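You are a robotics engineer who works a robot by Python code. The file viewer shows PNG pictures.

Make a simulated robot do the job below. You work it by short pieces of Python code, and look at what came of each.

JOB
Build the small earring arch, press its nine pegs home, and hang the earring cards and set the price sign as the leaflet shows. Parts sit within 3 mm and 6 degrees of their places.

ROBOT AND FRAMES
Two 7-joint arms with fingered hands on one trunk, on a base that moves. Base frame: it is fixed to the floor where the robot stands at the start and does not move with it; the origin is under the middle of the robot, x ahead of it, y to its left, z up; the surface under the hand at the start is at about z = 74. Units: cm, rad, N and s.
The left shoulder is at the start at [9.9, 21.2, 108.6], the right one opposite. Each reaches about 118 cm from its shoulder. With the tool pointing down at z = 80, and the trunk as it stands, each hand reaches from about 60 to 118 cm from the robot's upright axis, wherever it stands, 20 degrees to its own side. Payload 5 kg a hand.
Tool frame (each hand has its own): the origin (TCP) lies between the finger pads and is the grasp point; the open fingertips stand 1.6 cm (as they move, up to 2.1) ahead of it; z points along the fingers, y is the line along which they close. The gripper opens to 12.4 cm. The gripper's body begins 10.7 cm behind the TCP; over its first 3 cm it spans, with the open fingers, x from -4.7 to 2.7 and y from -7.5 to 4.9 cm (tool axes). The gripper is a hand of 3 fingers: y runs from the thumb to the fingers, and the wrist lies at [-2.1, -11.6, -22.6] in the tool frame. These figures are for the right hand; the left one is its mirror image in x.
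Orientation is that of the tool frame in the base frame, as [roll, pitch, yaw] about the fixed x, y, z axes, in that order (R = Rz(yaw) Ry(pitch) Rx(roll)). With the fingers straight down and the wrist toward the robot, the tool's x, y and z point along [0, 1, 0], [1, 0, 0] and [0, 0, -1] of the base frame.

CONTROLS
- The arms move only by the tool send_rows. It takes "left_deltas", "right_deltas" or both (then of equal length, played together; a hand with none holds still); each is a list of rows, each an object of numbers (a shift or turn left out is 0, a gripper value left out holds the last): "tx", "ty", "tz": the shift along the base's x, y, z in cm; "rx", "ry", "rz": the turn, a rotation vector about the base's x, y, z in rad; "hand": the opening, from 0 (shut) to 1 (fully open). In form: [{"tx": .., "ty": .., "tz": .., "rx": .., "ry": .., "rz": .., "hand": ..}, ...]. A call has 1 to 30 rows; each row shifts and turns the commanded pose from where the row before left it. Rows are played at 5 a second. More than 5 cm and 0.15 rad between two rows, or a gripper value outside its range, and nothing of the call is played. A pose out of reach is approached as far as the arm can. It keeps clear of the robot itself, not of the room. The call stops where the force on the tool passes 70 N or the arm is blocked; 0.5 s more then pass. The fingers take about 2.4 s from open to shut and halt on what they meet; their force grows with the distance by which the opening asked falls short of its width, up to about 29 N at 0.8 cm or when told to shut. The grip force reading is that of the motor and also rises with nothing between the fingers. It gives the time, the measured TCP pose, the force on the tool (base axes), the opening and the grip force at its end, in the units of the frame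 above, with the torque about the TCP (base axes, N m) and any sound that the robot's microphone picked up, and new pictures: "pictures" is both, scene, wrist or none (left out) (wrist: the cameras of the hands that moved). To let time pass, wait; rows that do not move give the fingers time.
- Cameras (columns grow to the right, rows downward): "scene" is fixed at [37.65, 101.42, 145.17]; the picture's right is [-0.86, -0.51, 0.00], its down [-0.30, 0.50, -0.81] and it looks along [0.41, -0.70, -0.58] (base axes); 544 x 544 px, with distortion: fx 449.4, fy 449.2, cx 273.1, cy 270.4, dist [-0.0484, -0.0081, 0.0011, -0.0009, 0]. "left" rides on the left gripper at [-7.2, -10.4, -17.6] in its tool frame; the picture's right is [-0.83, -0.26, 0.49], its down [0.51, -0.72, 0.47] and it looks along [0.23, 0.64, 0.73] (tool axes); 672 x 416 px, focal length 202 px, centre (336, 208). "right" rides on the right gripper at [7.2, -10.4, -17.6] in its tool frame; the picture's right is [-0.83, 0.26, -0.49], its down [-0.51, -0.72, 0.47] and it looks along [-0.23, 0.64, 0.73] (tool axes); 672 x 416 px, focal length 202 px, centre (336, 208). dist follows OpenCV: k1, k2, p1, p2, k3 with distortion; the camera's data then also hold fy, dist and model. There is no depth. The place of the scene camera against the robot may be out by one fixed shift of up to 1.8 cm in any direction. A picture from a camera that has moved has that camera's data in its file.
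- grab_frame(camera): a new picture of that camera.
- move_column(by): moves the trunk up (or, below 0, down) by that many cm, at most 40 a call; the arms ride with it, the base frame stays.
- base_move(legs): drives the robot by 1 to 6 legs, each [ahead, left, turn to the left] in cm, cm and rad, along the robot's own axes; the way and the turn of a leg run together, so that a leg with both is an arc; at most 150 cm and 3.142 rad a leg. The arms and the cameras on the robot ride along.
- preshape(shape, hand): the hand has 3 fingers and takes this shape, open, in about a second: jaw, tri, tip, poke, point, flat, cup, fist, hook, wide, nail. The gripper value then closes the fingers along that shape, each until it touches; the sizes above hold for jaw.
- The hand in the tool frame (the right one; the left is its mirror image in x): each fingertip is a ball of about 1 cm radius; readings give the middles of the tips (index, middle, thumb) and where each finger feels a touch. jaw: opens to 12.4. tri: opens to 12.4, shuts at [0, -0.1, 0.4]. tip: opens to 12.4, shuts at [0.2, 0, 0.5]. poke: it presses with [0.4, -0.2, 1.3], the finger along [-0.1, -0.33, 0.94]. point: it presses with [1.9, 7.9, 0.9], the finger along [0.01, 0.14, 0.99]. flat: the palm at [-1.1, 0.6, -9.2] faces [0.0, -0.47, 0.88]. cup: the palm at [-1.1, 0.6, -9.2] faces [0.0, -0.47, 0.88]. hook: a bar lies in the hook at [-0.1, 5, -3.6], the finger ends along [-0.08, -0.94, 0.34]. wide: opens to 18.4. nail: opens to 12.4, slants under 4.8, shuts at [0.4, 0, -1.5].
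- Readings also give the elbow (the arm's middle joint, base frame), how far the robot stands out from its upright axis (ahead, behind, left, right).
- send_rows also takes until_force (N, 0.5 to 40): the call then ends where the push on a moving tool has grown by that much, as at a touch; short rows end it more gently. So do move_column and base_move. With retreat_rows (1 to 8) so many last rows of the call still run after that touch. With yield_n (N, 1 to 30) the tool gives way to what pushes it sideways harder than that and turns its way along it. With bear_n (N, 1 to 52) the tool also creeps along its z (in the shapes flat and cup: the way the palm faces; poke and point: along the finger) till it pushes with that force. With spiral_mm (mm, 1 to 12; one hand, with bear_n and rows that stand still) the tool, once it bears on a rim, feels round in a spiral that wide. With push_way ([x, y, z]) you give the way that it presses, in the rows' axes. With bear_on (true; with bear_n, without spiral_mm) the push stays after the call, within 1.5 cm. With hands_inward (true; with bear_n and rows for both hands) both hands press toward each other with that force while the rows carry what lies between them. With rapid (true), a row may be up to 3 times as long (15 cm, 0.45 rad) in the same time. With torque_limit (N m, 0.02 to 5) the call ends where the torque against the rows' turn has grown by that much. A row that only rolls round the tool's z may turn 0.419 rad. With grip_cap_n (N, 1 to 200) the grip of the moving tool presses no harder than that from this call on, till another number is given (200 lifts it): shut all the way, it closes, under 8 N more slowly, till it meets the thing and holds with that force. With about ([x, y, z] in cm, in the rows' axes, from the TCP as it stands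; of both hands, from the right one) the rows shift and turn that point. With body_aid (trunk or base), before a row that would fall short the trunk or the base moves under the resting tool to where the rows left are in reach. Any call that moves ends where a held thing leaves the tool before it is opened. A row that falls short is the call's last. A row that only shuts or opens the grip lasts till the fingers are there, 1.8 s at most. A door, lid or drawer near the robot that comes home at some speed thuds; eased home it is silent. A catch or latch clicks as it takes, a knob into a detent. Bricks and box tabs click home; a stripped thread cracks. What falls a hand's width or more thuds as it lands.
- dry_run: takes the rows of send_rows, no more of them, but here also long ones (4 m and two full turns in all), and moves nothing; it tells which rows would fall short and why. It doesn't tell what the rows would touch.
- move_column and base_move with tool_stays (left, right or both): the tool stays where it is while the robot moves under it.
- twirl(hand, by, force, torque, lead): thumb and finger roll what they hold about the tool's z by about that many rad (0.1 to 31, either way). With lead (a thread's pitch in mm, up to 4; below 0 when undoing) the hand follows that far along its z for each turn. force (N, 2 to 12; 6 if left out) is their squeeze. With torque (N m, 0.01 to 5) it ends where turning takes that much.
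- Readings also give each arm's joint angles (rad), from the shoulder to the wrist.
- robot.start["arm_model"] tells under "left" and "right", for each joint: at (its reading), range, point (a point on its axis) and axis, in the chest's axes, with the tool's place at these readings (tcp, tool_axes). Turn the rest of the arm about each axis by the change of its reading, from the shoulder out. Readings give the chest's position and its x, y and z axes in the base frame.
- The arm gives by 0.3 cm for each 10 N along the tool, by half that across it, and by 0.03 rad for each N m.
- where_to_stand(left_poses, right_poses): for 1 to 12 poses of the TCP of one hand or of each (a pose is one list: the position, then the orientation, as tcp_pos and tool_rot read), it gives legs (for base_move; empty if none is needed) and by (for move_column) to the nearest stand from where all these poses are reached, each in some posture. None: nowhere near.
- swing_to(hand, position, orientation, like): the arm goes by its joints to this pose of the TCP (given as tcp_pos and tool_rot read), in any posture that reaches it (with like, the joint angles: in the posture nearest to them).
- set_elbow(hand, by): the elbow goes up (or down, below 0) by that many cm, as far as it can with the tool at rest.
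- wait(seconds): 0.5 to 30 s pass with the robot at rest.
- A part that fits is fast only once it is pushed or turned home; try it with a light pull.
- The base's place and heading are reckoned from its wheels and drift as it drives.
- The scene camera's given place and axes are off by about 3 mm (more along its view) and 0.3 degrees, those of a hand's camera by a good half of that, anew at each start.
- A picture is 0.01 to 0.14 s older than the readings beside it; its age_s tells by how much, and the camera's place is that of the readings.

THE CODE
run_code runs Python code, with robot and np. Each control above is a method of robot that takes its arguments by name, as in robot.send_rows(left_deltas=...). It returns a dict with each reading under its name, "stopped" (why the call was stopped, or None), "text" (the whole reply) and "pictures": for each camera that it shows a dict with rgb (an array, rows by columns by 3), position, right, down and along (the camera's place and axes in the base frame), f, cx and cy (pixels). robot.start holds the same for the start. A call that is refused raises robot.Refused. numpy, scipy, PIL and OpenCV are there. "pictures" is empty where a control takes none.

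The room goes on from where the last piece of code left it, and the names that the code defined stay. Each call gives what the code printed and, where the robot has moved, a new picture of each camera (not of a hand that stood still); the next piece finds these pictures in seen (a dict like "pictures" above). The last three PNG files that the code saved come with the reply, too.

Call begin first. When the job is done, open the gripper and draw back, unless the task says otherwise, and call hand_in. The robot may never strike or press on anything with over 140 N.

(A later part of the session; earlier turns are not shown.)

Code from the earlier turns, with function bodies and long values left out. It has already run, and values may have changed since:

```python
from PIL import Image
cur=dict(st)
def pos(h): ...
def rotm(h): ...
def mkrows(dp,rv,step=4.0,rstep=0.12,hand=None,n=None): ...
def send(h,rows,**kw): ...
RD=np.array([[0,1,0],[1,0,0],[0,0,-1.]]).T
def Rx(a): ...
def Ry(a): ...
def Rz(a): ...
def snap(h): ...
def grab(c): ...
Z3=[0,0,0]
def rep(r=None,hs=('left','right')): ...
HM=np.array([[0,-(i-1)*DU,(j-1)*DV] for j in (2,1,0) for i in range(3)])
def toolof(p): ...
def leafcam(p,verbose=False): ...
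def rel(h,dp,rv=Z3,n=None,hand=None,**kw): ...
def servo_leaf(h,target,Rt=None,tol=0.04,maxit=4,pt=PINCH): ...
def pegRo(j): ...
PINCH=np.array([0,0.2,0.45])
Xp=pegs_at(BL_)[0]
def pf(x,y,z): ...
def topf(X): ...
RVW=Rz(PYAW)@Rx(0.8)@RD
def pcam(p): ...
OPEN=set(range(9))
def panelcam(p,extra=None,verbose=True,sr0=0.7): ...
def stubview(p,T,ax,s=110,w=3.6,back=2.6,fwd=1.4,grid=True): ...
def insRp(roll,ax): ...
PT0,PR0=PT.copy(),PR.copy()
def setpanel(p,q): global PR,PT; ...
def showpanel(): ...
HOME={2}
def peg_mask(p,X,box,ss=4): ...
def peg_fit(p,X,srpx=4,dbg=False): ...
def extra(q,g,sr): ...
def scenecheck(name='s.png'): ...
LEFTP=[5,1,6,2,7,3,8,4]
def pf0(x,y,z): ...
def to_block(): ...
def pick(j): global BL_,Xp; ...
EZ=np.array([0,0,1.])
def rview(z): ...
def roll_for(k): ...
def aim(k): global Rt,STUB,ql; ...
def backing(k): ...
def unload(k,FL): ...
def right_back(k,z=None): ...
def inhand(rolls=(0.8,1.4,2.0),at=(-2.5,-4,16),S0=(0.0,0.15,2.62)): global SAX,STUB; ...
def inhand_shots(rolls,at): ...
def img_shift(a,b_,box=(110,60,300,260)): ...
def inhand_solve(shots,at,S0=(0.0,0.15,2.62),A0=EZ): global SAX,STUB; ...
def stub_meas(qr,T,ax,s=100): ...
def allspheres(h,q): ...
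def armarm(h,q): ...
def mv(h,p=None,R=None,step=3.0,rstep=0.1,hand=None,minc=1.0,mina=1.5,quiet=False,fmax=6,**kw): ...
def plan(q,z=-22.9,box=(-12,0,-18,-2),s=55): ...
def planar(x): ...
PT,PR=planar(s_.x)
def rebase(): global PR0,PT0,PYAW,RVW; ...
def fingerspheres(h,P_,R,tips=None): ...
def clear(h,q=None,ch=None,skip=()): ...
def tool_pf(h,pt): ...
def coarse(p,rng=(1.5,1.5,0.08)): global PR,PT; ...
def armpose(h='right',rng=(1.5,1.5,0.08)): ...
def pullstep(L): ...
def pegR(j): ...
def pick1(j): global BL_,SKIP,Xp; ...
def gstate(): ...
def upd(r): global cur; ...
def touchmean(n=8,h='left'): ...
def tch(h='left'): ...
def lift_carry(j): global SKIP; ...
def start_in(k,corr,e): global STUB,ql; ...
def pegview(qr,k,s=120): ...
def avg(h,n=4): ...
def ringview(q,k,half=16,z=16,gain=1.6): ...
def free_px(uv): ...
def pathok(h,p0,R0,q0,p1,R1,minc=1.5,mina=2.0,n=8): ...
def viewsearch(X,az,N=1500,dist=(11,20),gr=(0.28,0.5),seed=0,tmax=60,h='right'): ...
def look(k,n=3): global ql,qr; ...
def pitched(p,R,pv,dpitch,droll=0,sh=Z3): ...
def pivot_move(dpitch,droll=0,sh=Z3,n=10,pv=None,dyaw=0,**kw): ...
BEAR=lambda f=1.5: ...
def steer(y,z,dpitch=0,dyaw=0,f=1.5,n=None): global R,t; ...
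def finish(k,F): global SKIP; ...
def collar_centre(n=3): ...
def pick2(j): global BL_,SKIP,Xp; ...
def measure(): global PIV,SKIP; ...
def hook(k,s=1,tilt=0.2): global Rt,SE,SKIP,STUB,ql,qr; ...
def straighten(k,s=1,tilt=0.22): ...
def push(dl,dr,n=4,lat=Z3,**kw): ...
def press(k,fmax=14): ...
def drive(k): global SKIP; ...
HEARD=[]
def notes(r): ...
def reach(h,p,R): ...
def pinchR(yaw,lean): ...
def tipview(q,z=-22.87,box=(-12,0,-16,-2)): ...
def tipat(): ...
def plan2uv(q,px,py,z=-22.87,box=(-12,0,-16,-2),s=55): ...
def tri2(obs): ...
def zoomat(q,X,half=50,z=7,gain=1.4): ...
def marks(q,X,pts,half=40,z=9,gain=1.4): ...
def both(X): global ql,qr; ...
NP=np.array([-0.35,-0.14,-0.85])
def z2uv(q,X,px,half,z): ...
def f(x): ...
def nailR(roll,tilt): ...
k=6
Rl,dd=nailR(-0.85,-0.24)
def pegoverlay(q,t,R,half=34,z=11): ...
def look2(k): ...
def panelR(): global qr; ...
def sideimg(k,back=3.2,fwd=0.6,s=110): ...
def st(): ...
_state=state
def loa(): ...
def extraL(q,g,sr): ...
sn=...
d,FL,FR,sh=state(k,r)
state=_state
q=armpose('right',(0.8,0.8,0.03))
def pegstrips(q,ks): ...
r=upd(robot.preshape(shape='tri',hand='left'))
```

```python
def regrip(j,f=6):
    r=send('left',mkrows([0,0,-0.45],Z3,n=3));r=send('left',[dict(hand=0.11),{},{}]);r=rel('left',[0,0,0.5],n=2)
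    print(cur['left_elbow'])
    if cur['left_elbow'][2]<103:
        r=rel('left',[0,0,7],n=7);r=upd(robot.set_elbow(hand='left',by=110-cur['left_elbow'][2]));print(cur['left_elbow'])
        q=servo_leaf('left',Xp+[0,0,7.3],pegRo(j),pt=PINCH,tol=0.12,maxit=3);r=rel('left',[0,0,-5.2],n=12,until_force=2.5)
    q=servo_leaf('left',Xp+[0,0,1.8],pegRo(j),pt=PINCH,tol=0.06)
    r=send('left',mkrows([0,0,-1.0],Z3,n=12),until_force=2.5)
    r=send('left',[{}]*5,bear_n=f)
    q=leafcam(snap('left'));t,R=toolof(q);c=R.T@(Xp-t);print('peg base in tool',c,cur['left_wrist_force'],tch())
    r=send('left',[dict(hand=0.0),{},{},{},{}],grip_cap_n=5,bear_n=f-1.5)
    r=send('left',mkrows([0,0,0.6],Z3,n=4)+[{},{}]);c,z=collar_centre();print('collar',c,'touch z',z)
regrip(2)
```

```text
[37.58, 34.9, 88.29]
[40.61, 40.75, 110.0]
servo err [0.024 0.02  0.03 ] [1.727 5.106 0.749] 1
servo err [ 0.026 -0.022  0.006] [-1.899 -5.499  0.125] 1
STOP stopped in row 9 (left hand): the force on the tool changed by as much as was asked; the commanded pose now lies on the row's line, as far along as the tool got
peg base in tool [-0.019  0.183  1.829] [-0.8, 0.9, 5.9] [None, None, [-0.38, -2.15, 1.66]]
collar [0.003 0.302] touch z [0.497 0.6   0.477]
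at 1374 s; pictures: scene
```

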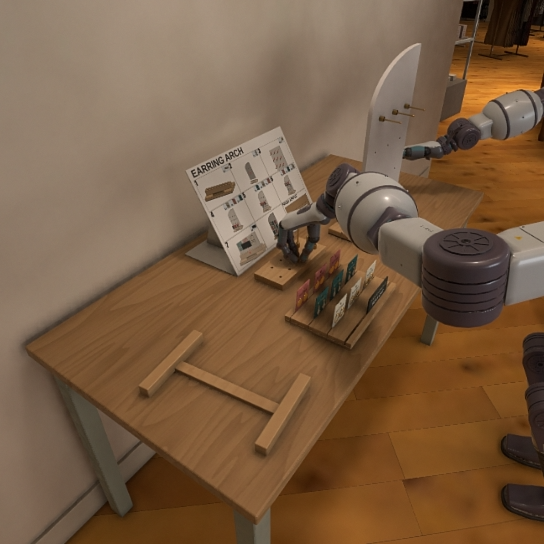

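```python
lift_carry(2)
Image.fromarray(measure()).save('b.png')
k=3
Image.fromarray(hook(k,1)).save('a.png')
```

```text
left [82.16  8.77 85.97] F [0.1, 0.2, -0.6] M [0.02, 0.01, 0.02] op 0.06 g 4.8 touch [[-0.62, 0.73, 0.46], [0.65, 0.58, 0.55], [-0.05, -0.42, 0.62]] tips [[-1.2, 1.09, 0.51], [1.19, 0.97, 0.52], [0.02, -1.24, 0.41]]
left at [ 65.05  -2.2  109.58] clr ('panel', 11.1, 22) aa 40.5 el [24.59, 51.74, 104.56] mj 0.1
[[-0.54, 0.68, 0.62], [0.72, 0.46, 0.54], [0.12, -0.28, 0.66]]
  ! heard: thud
Traceback (most recent call last):
  File "code171", line 2, in <module>
    Image.fromarray(measure()).save('b.png')
                    ~~~~~~~^^
  File "code136", line 7, in measure
    shots=inhand_shots((0.8,1.4,2.0),AT);c,z=collar_centre(2);PIV=np.array([c[0]-0.12,c[1]+0.03,0.5])
                                             ~~~~~~~~~~~~~^^^
  File "code133", line 6, in collar_centre
    if not T: raise RuntimeError('no three touches %s'%tc)
              ^^^^^^^^^^^^^^^^^^^^^^^^^^^^^^^^^^^^^^^^^^^^
RuntimeError: no three touches None
at 1399 s; pictures: scene, right, left
```

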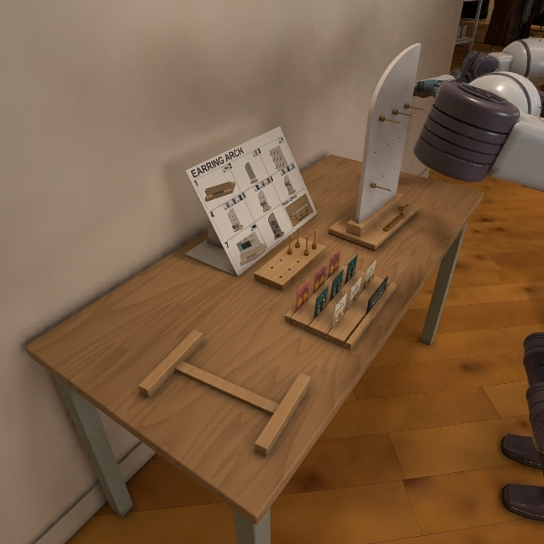

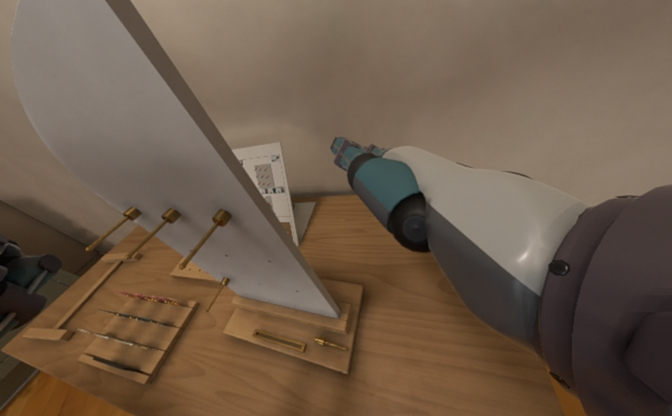

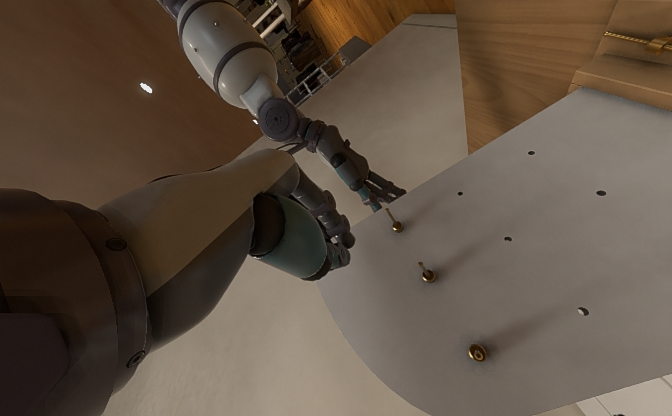

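```python
SKIP=set()
mv('right',pf0(0,-20,-16),RVW,quiet=True)
qr=armpose('right',None)
mv('left',pf0(-11,8,12),PR0@insRp(1.2,EZ),quiet=True)
mv('left',pf0(-12,22,6),PR0@insRp(1.0,EZ),quiet=True)
r=upd(robot.preshape(shape='nail',hand='left'));send('left',[dict(hand=0.12),{}])
Rl=pinchR(-1.0,0.3)
mv('left',pf0(*(np.array([-14,18,-4])-Rl@NP)),PR0@Rl)
mv('left',pf0(*(np.array([-13,3,-15])-Rl@NP)),PR0@Rl)
ql=panelcam(snap('left'),extra);print(extra.used)
Image.fromarray(np.hstack([tipview(ql,box=(-10,0,-17,-3)),tipview(qr,box=(-10,0,-17,-3))])).save('a.png')
```

```text
right holes [3, 4, 5, 7, 8] res 0.44 [ 0.002 -0.001  0.001] [-0.1  0.   0.1]
arch off home [-0.466 -0.472] yaw 0.014 ['L13', 'R12']
left at [61.11 -5.12 95.01] clr ('peg0', 8.6, 23) aa 36.3 el [35.36, 43.97, 123.81] mj 0.28
left at [ 59.65 -20.3   84.17] clr ('peg6', 7.1, 28) aa 20.8 el [47.48, 31.18, 117.03] mj 0.35
left holes [5] res 0.18 [-0.254  0.107  0.009] [-2.3 -3.3 -0.6]
[2, 'L8', 'R12']
at 1415 s; pictures: scene, right, left, a.png
```

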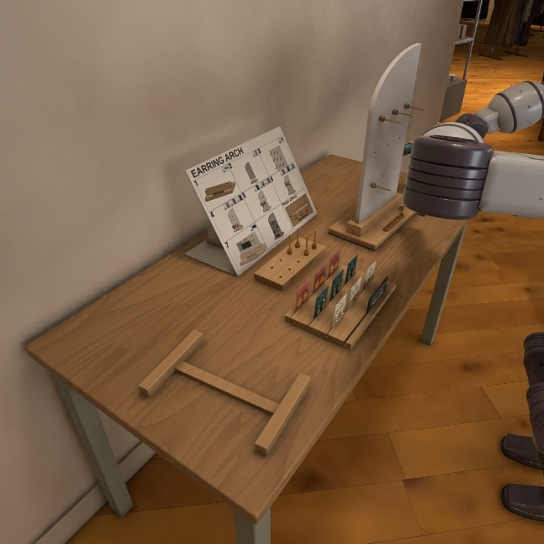

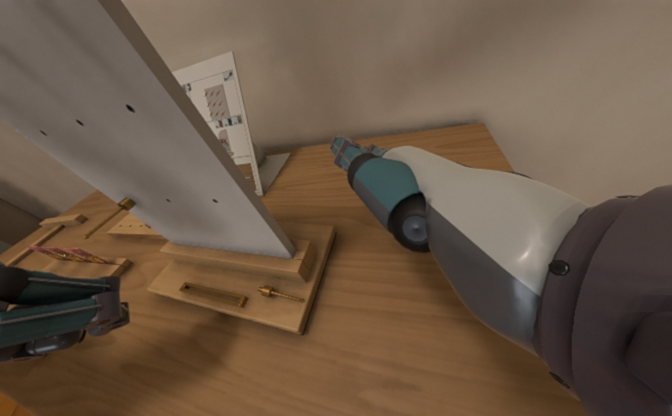

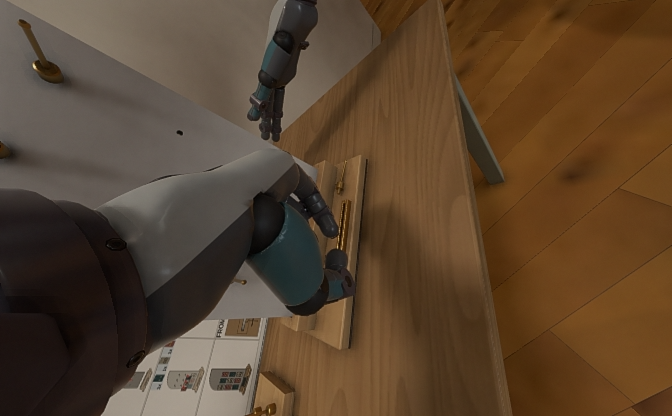

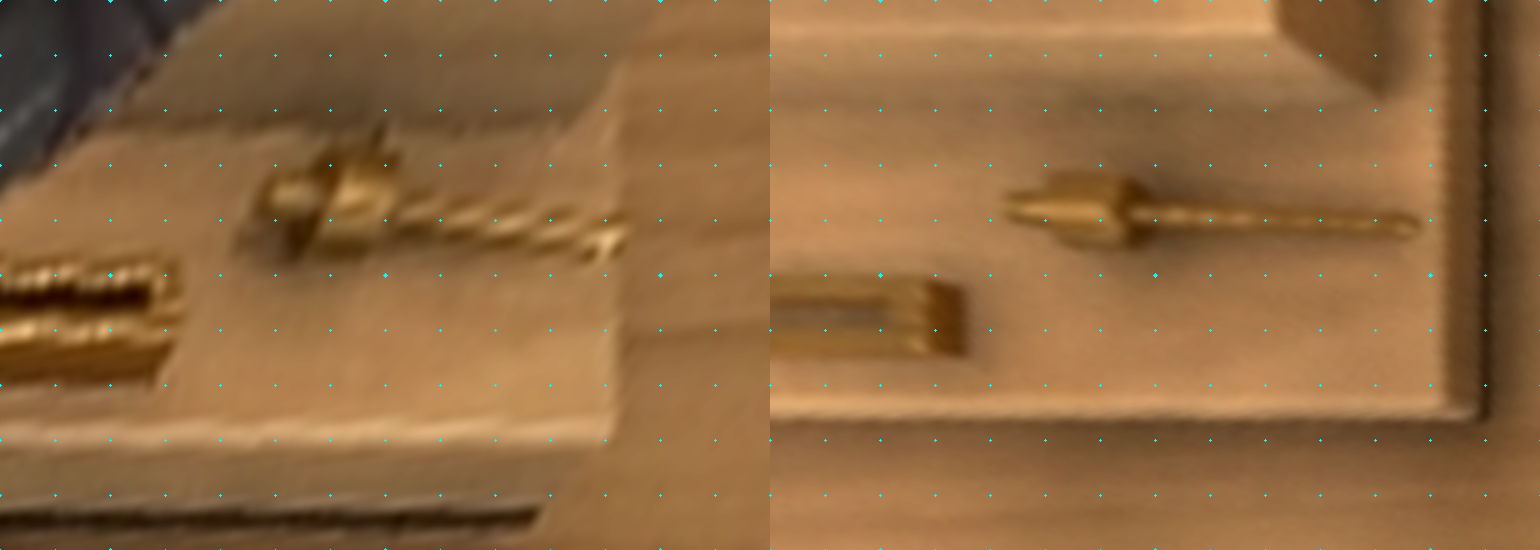

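```python
SKIP=set()
mv('right',pf0(-6,-24,-10),PR0@Rx(0.7)@RD,quiet=True)
r=upd(robot.preshape(shape='point',hand='right'));FT=np.array(cur['right_fingertips'][0]);print(FT)
RP=Rz(0.3)@Rx(0.7)@RD
mv('right',pf0(*(np.array([-2.8,-18,-18.5])-RP@FT)),PR0@RP)
SKIP={'stand','block','brass'}
mv('right',pf0(*(np.array([-2.8,-16.3,-22.0])-RP@FT)),PR0@RP,step=1.0)
ql=panelcam(snap('left'),extra);qr=pcam(grab('right'));X=tipat();print(X)
pts=[(X,0.85,(255,0,0))]
Image.fromarray(np.hstack([marks(ql,X+[0,3,0],pts,half=35,z=10),marks(qr,X+[0,3,0],pts,half=35,z=10)])).save('a.png')
```

```text
[ 1.88  8.06 -0.04]
right at [ 58.05 -45.2   79.85] clr ('block', 3.3, 22) aa 17.3 el [14.98, -81.51, 117.0] mj 0.37
right at [ 58.46 -43.59  76.45] clr ('table', 2.7, 22) aa 17.3 el [17.41, -81.37, 115.12] mj 0.39
left holes [5] res 0.19 [-0.25   0.124  0.025] [-2.4 -2.6 -0.9]
[ -2.711 -16.336 -22.148]
at 1422 s; pictures: scene, right, a.png
```

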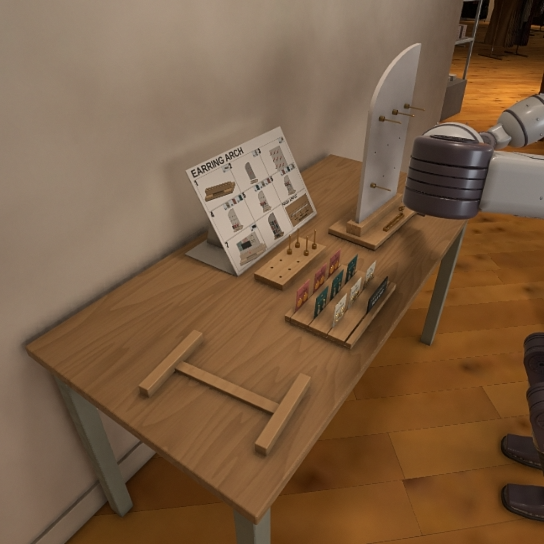

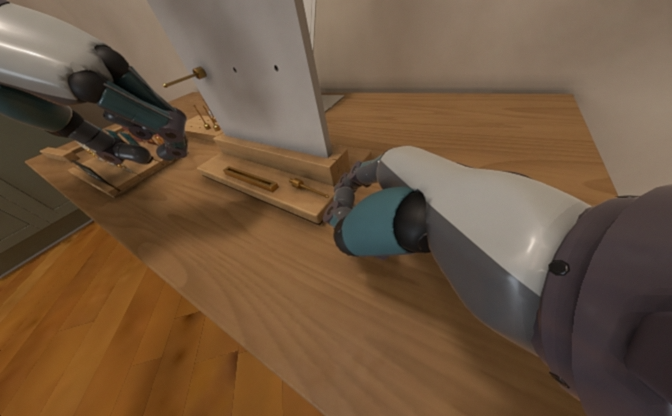

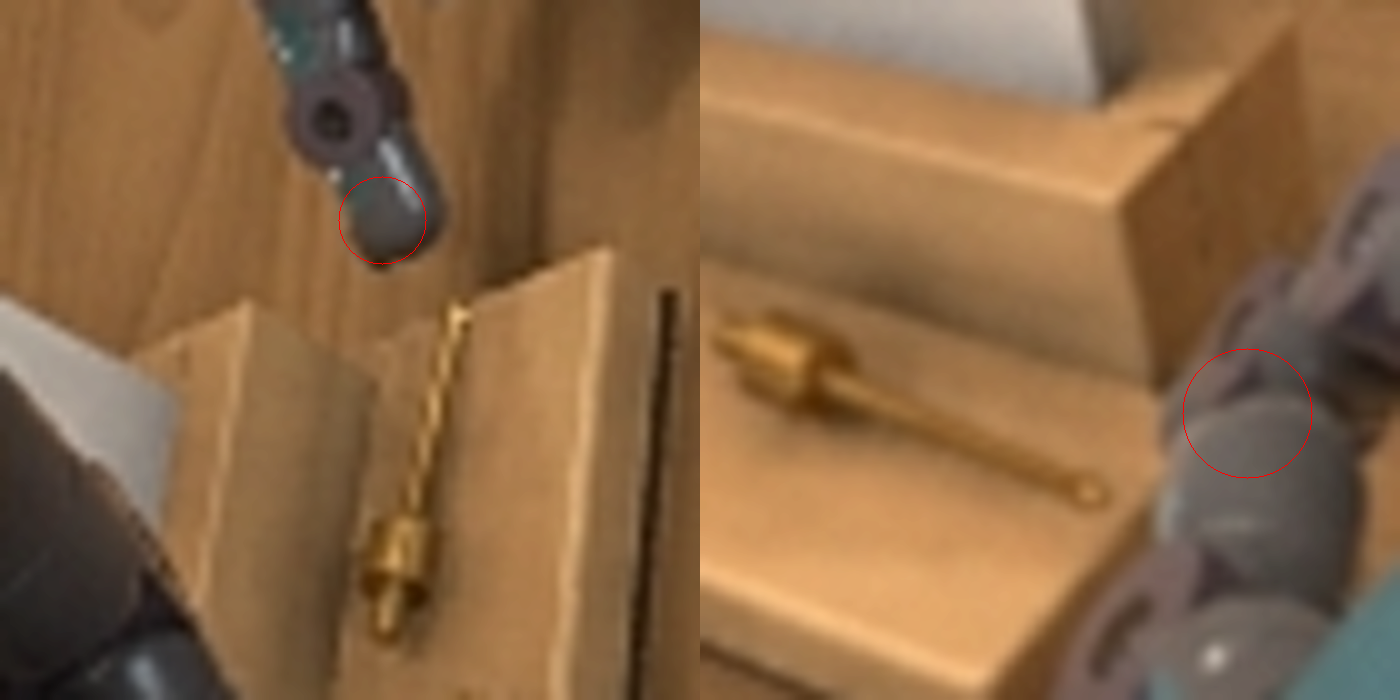

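```python
def tipto(x,y,z,n=None,f=2):
    dp=np.array([x,y,z])-tipat();r=send('right',mkrows(PR@dp,Z3,n=n or max(3,int(np.linalg.norm(dp)/0.13))),until_force=f);print(tipat(),cur['right_touch']);return r
tipto(-2.65,-14.3,-22.1,n=8)
r=send('right',mkrows([0,0,-0.9],Z3,n=12),until_force=1.5);print(tipat(),cur['right_touch'])
r=rel('right',[0,0,0.1],n=2);z0=tipat()[2]
tipto(-3.9,-13.6,z0)
ql=panelcam(snap('left'),extra);a=tipview(ql,box=(-10,0,-17,-3))
tipto(-5.0,-12.9,z0)
ql=panelcam(snap('left'),extra);Image.fromarray(np.hstack([a,tipview(ql,box=(-10,0,-17,-3))])).save('a.png')
```

```text
[ -2.514 -14.189 -22.109] None
STOP stopped in row 10 (right hand): the force on the tool changed by as much as was asked; the commanded pose now lies on the row's line, as far along as the tool got
[ -2.627 -14.256 -22.772] [[1.28, 8.12, 0.62], None, None]
[ -3.85  -13.864 -22.59 ] None
left holes [5] res 0.15 [-0.25   0.12   0.035] [-2.2 -2.6 -1.1]
[ -4.895 -12.85  -22.728] [[1.4, 7.8, 0.7], None, None]
left holes [5] res 0.15 [-0.265  0.124  0.018] [-2.5 -2.9 -1. ]
at 1433 s; pictures: scene, right, a.png
```

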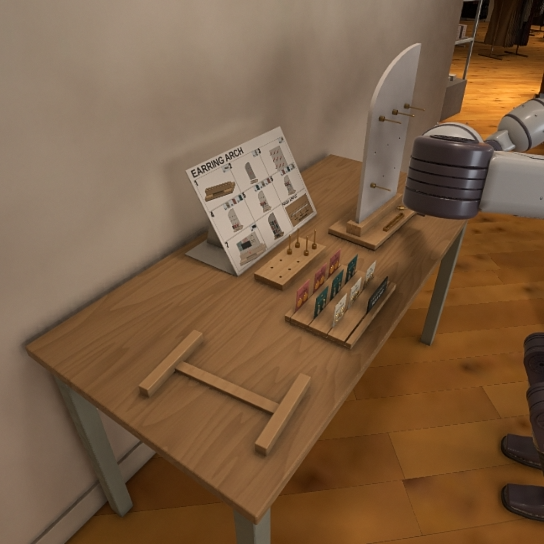

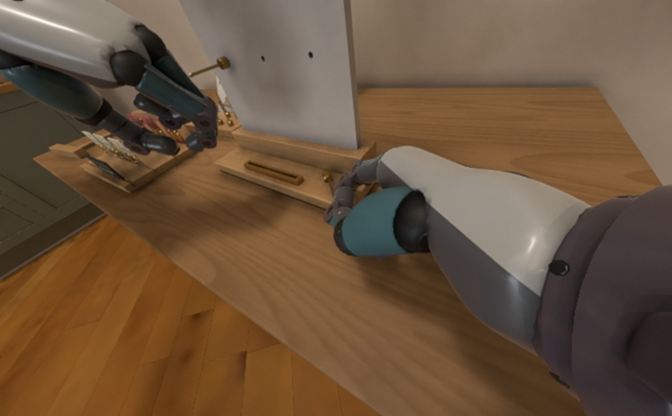

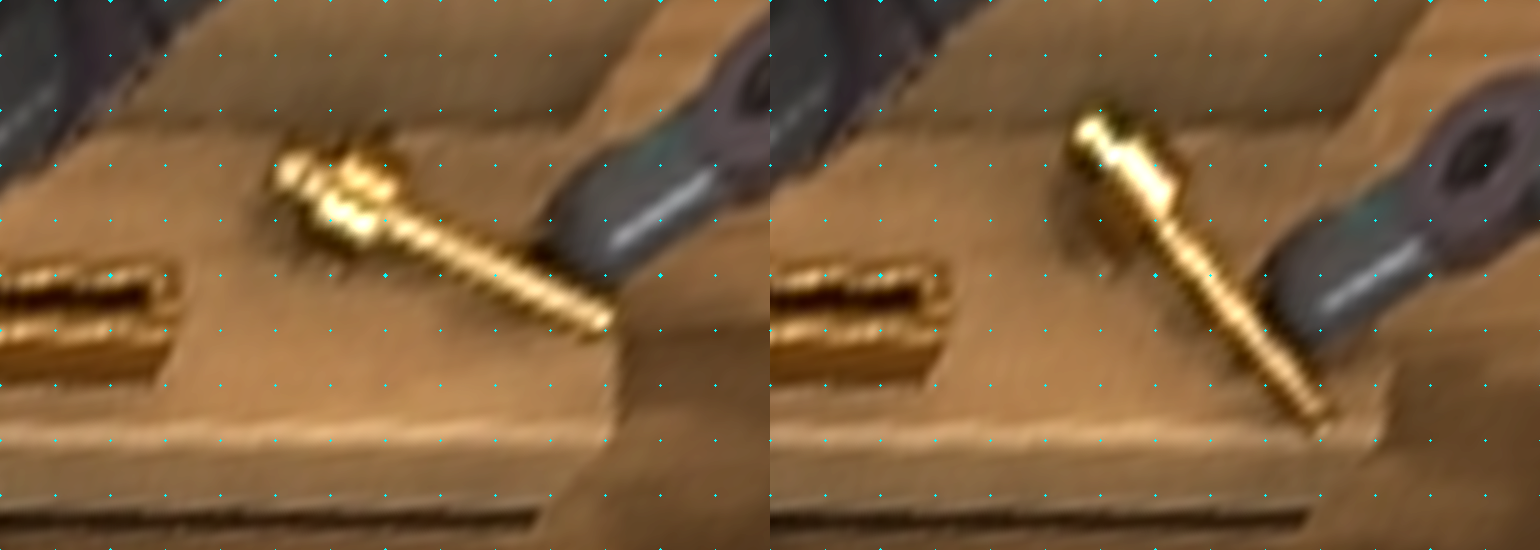

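```python
tipto(-5.55,-12.2,z0+0.05)
r=rel('right',PR@np.array([0.3,-0.8,0.3]),n=5);r=rel('right',PR@np.array([0,-3,3]),n=4)
SKIP=set();mv('right',pf0(-6,-24,-15),PR0@Rx(0.7)@RD,quiet=True)
r=upd(robot.preshape(shape='flat',hand='right'))
mv('right',pf0(0,-22,-16),RVW)
qr=panelcam(snap('right'),extra);ql=panelcam(snap('left'),extra);print(extra.used)
Image.fromarray(np.hstack([tipview(ql),tipview(qr)])).save('a.png')
```

```text
[ -5.647 -12.295 -22.402] None
right at [ 68.03 -46.97  83.71] clr ('table', 9.3, 29) aa 22.6 el [18.24, -81.44, 116.41] mj 0.45
right holes [3, 4, 5, 7, 8] res 0.41 [-0.145  0.097  0.117] [-3.5  1.2 -0.1]
left holes [5] res 0.16 [-0.248  0.119  0.032] [-2.1 -2.6 -1.1]
[2, 'L8', 'R12']
at 1442 s; pictures: scene, right, a.png
```

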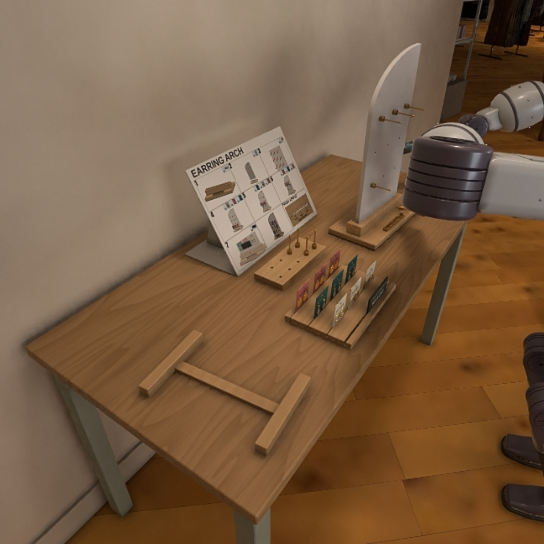

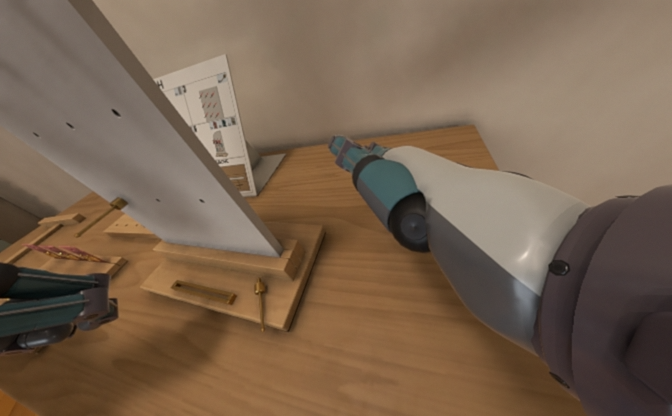

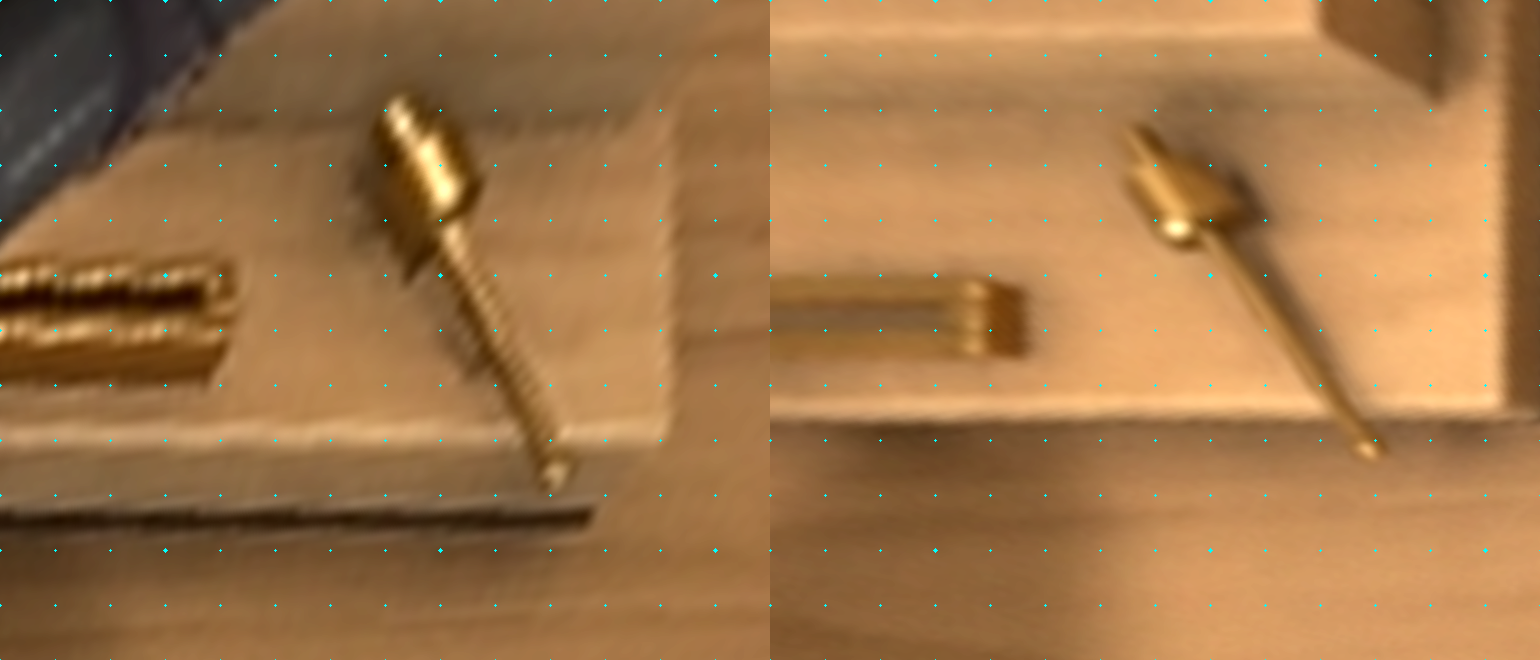

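```python
A_,ra=tri2([(ql,plan2uv(ql,396,100)),(qr,plan2uv(qr,1134-770,127))]);B_,rb=tri2([(ql,plan2uv(ql,557,480)),(qr,plan2uv(qr,1372-770,455))])
print(A_,ra,B_,rb,np.linalg.norm(A_-B_))
ax_=(A_-B_)/np.linalg.norm(A_-B_);yw=np.arctan2(ax_[1],ax_[0])-np.pi/2;print(ax_,'yaw',yw)
G_=B_+ax_*2.2;print(G_);NP0=np.array([-0.45,-0.07,-1.5])
p=snap('left');setpanel(p,panelcam(p,extra,verbose=False));showpanel()
Rl=pinchR(yw-0.03,0.2)
SKIP={'stand','brass'}
mv('left',pf(*(G_+[-3,0,6]-Rl@NP0)),PR@Rl,hand=0.11)
mv('left',pf(*(G_+[0,0,3]-Rl@NP0)),PR@Rl,step=1,minc=0.3)
r=send('left',mkrows(PR@np.array([0,0,-1.8]),Z3,n=10),until_force=2);print(topf(pos('left')+rotm('left')@NP0),tch())
qr=panelcam(snap('right'),extra,verbose=False);ql=pcam(snap('left'))
t,R=toolof(ql);pts=[(t+R@np.array(f),0.85,(255,0,0)) for f in (cur['left_fingertips'][0],cur['left_fingertips'][2])]+[(B_+ax_*s,0,(0,255,255)) for s in np.arange(0,7,0.5)]
Image.fromarray(np.hstack([marks(ql,G_,pts),marks(qr,G_,pts)])).save('a.png')
```

```text
[ -2.414  -8.925 -22.464] [ 0.36 -0.11 -0.1  -0.28] [ -8.22  -12.574 -23.421] [-0.03  0.01  0.01  0.02] 6.92334764607111
[0.839 0.527 0.138] yaw -1.0097597840719916
[ -6.375 -11.414 -23.117]
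panel lean/yaw [2.4 3.9 1.1] shift [ 0.28  -0.101  0.044]
left at [ 61.15 -34.98  81.3 ] clr ('panel', 5.0, 26) aa 8.9 el [52.57, 18.07, 114.03] mj 0.54
left at [ 64.36 -35.56  78.21] clr ('block', 1.9, 21) aa 7.5 el [52.75, 16.89, 111.71] mj 0.52
[ -6.261 -11.527 -21.958] None
at 1449 s; pictures: scene, left, a.png
```

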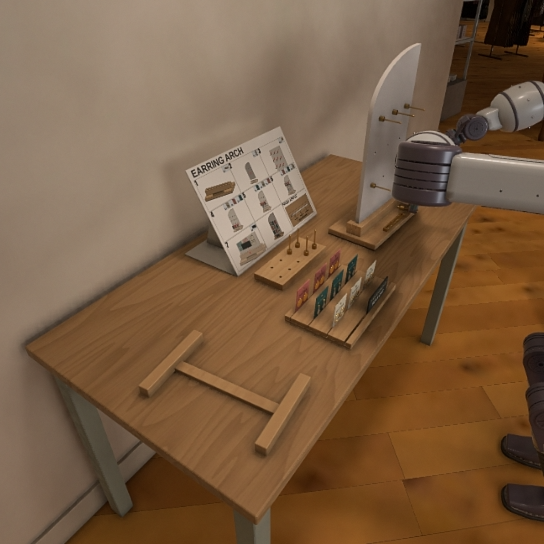

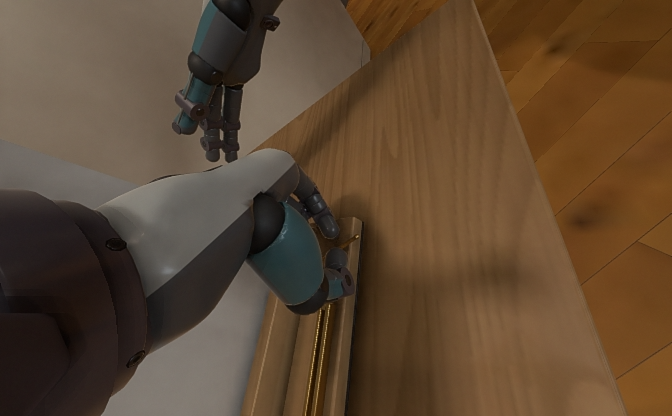

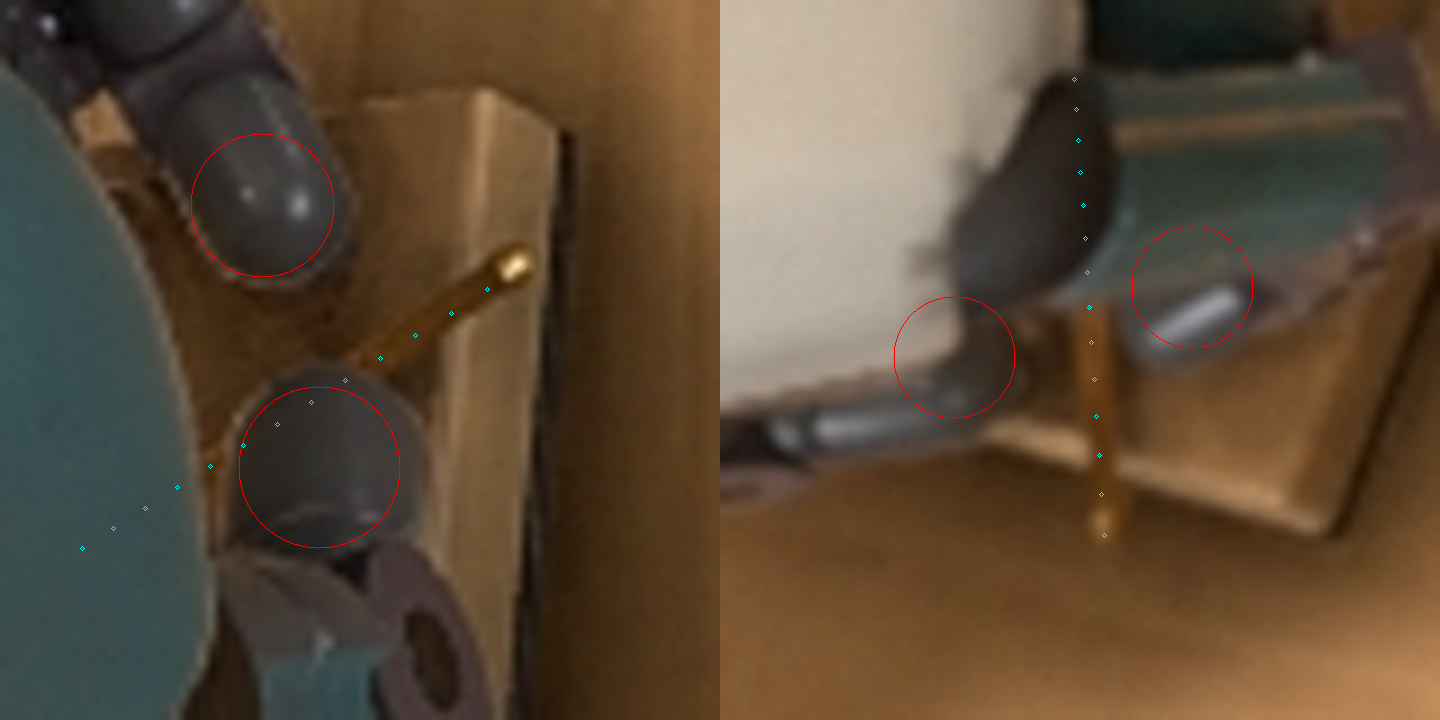

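```python
SKIP={'stand','brass','block'}
r=send('left',mkrows(PR@np.array([0,0,-0.9]),Z3,n=10),until_force=1.5);print(topf(pos('left')+rotm('left')@NP0),tch())
r=send('left',[{},{},{}],bear_n=3);print(topf(pos('left')+rotm('left')@NP0),tch(),cur['left_wrist_force'])
r=send('left',[dict(hand=0.0),{},{},{},{}],grip_cap_n=5,bear_n=3);rep(r,['left']);notes(r)
r=send('left',mkrows([0,0,0.9],Z3,n=4)+[{},{}]);rep(r,['left']);notes(r)
r=upd(robot.wait(seconds=6));rep(r,['left']);notes(r)
r=send('left',mkrows([0,0,1.4],Z3,n=4)+[{},{}]);rep(r,['left']);notes(r)
r=upd(robot.wait(seconds=6));rep(r,['left']);notes(r)
a=both(G_+[0,0,2])
r=send('left',[dict(hand=0.0),{},{},{},{}],grip_cap_n=12);r=upd(robot.wait(seconds=3));rep(r,['left']);notes(r)
Image.fromarray(np.vstack([a,both(G_+[0,0,2])])).save('a.png')
```

```text
STOP stopped in row 6 (left hand): the force on the tool changed by as much as was asked; the commanded pose now lies on the row's line, as far along as the tool got
[ -6.303 -11.521 -22.329] None
[ -6.273 -11.506 -22.349] [[-0.98, 1.05, -0.48], [2.02, 4.36, -3.34], None] [-1.5, 0.7, 2.8]
left [ 64.35 -35.63  75.98] F [-0.9, -0.9, 2.3] M [-0.04, 0.01, 0.02] op 0.01 g 4.8 touch [[-0.53, 0.11, -0.74], None, [-0.1, -0.26, -0.86]] tips [[-0.62, 0.77, -1.46], [1.32, -0.41, -6.78], [-0.26, -1.07, -1.54]]
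left [ 64.35 -35.61  76.76] F [-1.1, -0.4, -0.4] M [0.0, 0.01, 0.0] op 0.01 g 4.4 touch [[-0.03, -0.03, -0.74], None, [-0.02, -0.24, -0.8]] tips [[-0.56, 0.8, -1.48], [1.23, -0.3, -6.83], [-0.32, -0.98, -1.65]]
left [ 64.35 -35.62  76.75] F [0.0, 0.0, 0.0] M [0.01, -0.02, 0.01] op 0.01 g 4.8 touch [[-0.23, 0.14, -0.73], None, [-0.17, -0.19, -0.9]] tips [[-0.56, 0.8, -1.48], [1.23, -0.3, -6.83], [-0.19, -1.0, -1.79]]
left [ 64.37 -35.51  78.15] F [0.4, 0.5, -0.3] M [0.0, -0.02, 0.0] op 0.01 g 3.8 touch [[-0.24, 0.17, -0.82], None, [-0.2, -0.24, -0.83]] tips [[-0.56, 0.8, -1.48], [1.23, -0.3, -6.83], [-0.22, -0.86, -1.71]]
left [ 64.35 -35.51  78.16] F [-0.9, -0.1, -0.6] M [0.03, 0.0, -0.01] op 0.01 g 4.0 touch [[-0.21, 0.05, -0.77], None, [-0.33, -0.22, -0.98]] tips [[-0.67, 0.79, -1.32], [1.23, -0.3, -6.83], [-0.28, -0.87, -1.69]]
left [ 64.35 -35.51  78.16] F [-0.3, 0.5, 0.4] M [0.02, 0.02, -0.03] op 0.01 g 10.3 touch [[-0.28, 0.1, -0.84], None, [-0.29, -0.12, -0.86]] tips [[-0.55, 0.84, -1.35], [1.27, -0.27, -7.13], [-0.28, -0.87, -1.69]]
at 1475 s; pictures: scene, left, a.png
```

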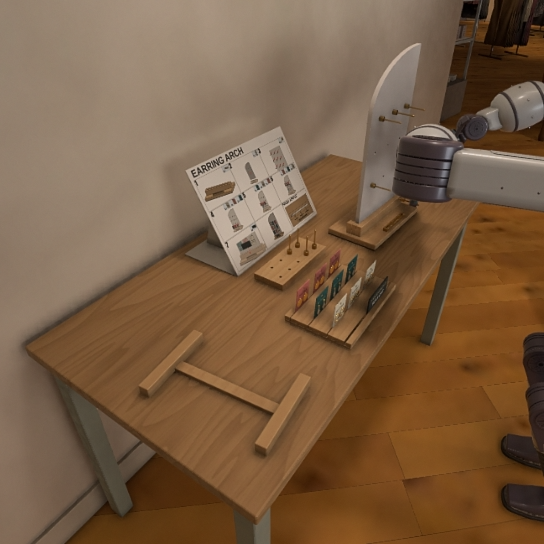

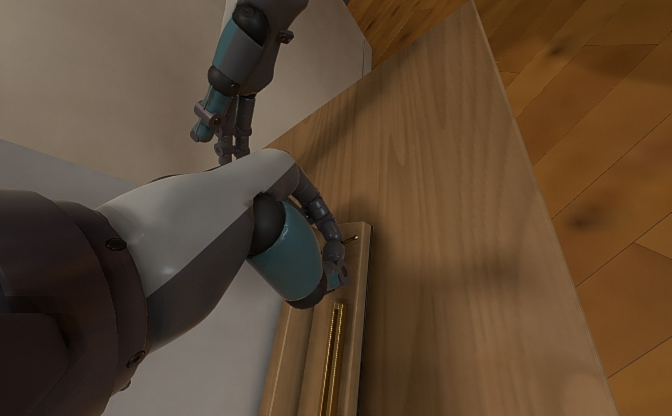

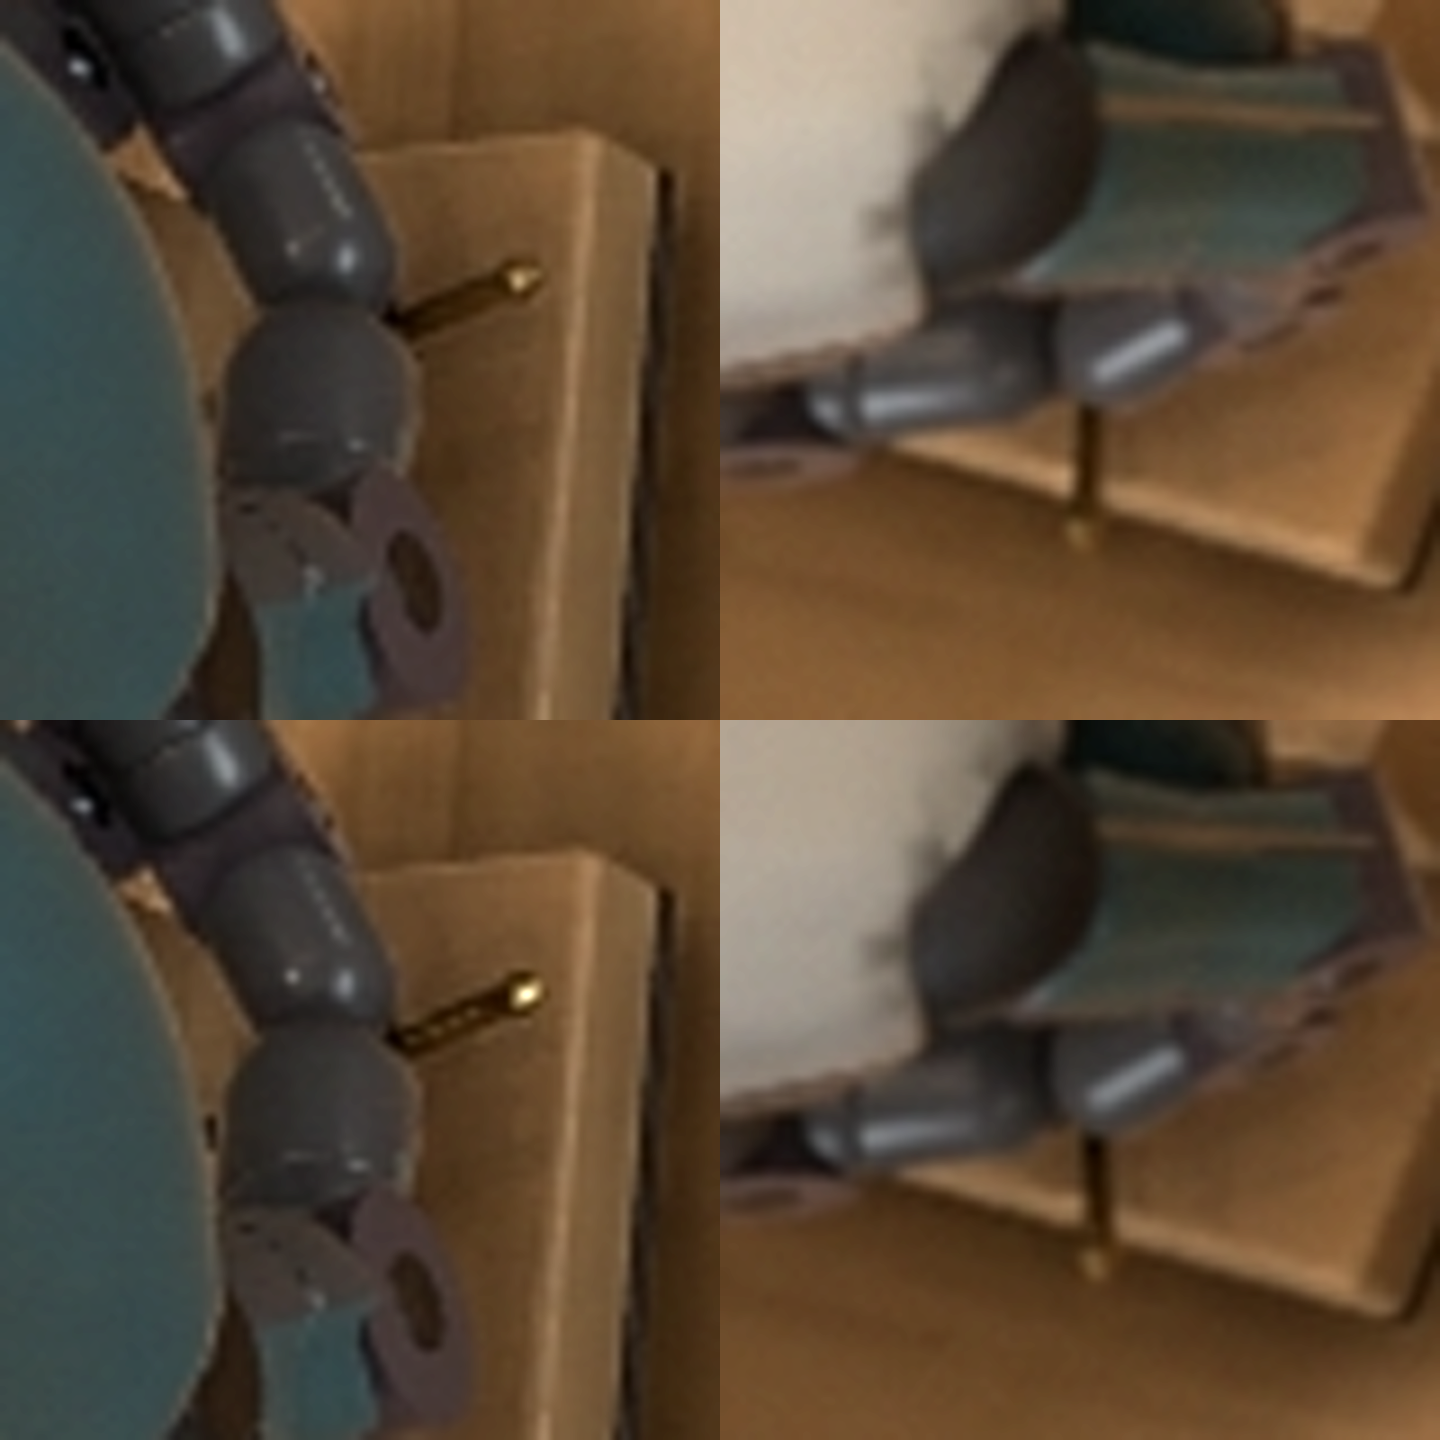

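```python
NP=np.array([-0.3,-0.02,-0.85]);SAX=np.array([0.994,0.03,-0.1]);STUB=NP+SAX*4.7
SKIP={'stand','brass','block'}
Rl=pinchR(-1.2,0.2);mv('left',pf0(*(np.array([-11,-7,-17.5])-Rl@NP)),PR0@Rl,step=1.0,rstep=0.05)
SKIP=set()
Rl=Rx(-0.3)@pinchR(-1.5,0.15);mv('left',pf0(*(np.array([-12.5,2,-10])-Rl@NP)),PR0@Rl,step=1.2,rstep=0.05);print(tch())
k=3;Rl,dd=nailR(-1.1,-0.2)
mv('left',pf0(*(HM[k]+[-7.5,0,0]-Rl@STUB)),PR0@Rl,step=1.2,rstep=0.05);print(tch())
mv('left',pf0(*(HM[k]+[-2,0,0]-Rl@STUB)),PR0@Rl,step=1.2,rstep=0.05);print(tch())
mv('right',pf0(-3,-17,-12.5),RVW)
qr=panelcam(snap('right'),extra);p=snap('left');ql=panelcam(p,extraL);print(extra.used)
Xc=HM[k]+[-5,0,0]
Image.fromarray(np.hstack([zoomat(ql,Xc,50,7),zoomat(qr,Xc,50,7)])).save('a.png')
```

```text
left at [ 60.06 -30.6   81.45] clr ('peg1', 6.2, 12) aa 13.8 el [51.2, 23.1, 115.17] mj 0.56
left at [ 59.55 -21.58  88.98] clr ('peg6', 5.9, 35) aa 25.0 el [44.07, 37.1, 111.6] mj 0.52
[[-0.27, 0.1, -0.68], None, [-0.45, -0.18, -0.92]]
left at [ 61.16 -17.37  98.88] clr ('cards', 3.8, 9) aa 32.9 el [33.46, 36.65, 85.92] mj 0.35
[[-0.22, -0.04, -0.81], None, [-0.27, -0.33, -0.91]]
left at [ 66.14 -18.2   98.88] clr ('peg0', 2.0, 25) aa 31.4 el [36.03, 32.43, 85.14] mj 0.42
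[[-0.23, 0.05, -0.84], None, [-0.21, -0.33, -0.97]]
right at [ 65.89 -41.67  87.22] clr ('panel', 4.4, 35) aa 25.3 el [17.85, -81.09, 117.05] mj 0.3
right holes [3, 4, 5, 7, 8] res 0.37 [ 0.137 -0.014 -0.017] [0.4 4.8 1.1]
left holes [7, 8] res 0.42 [ 0.031 -0.054  0.208] [8.1 2.7 0.8]
[6, 'L8', 'R8']
at 1488 s; pictures: scene, right, left, a.png
```

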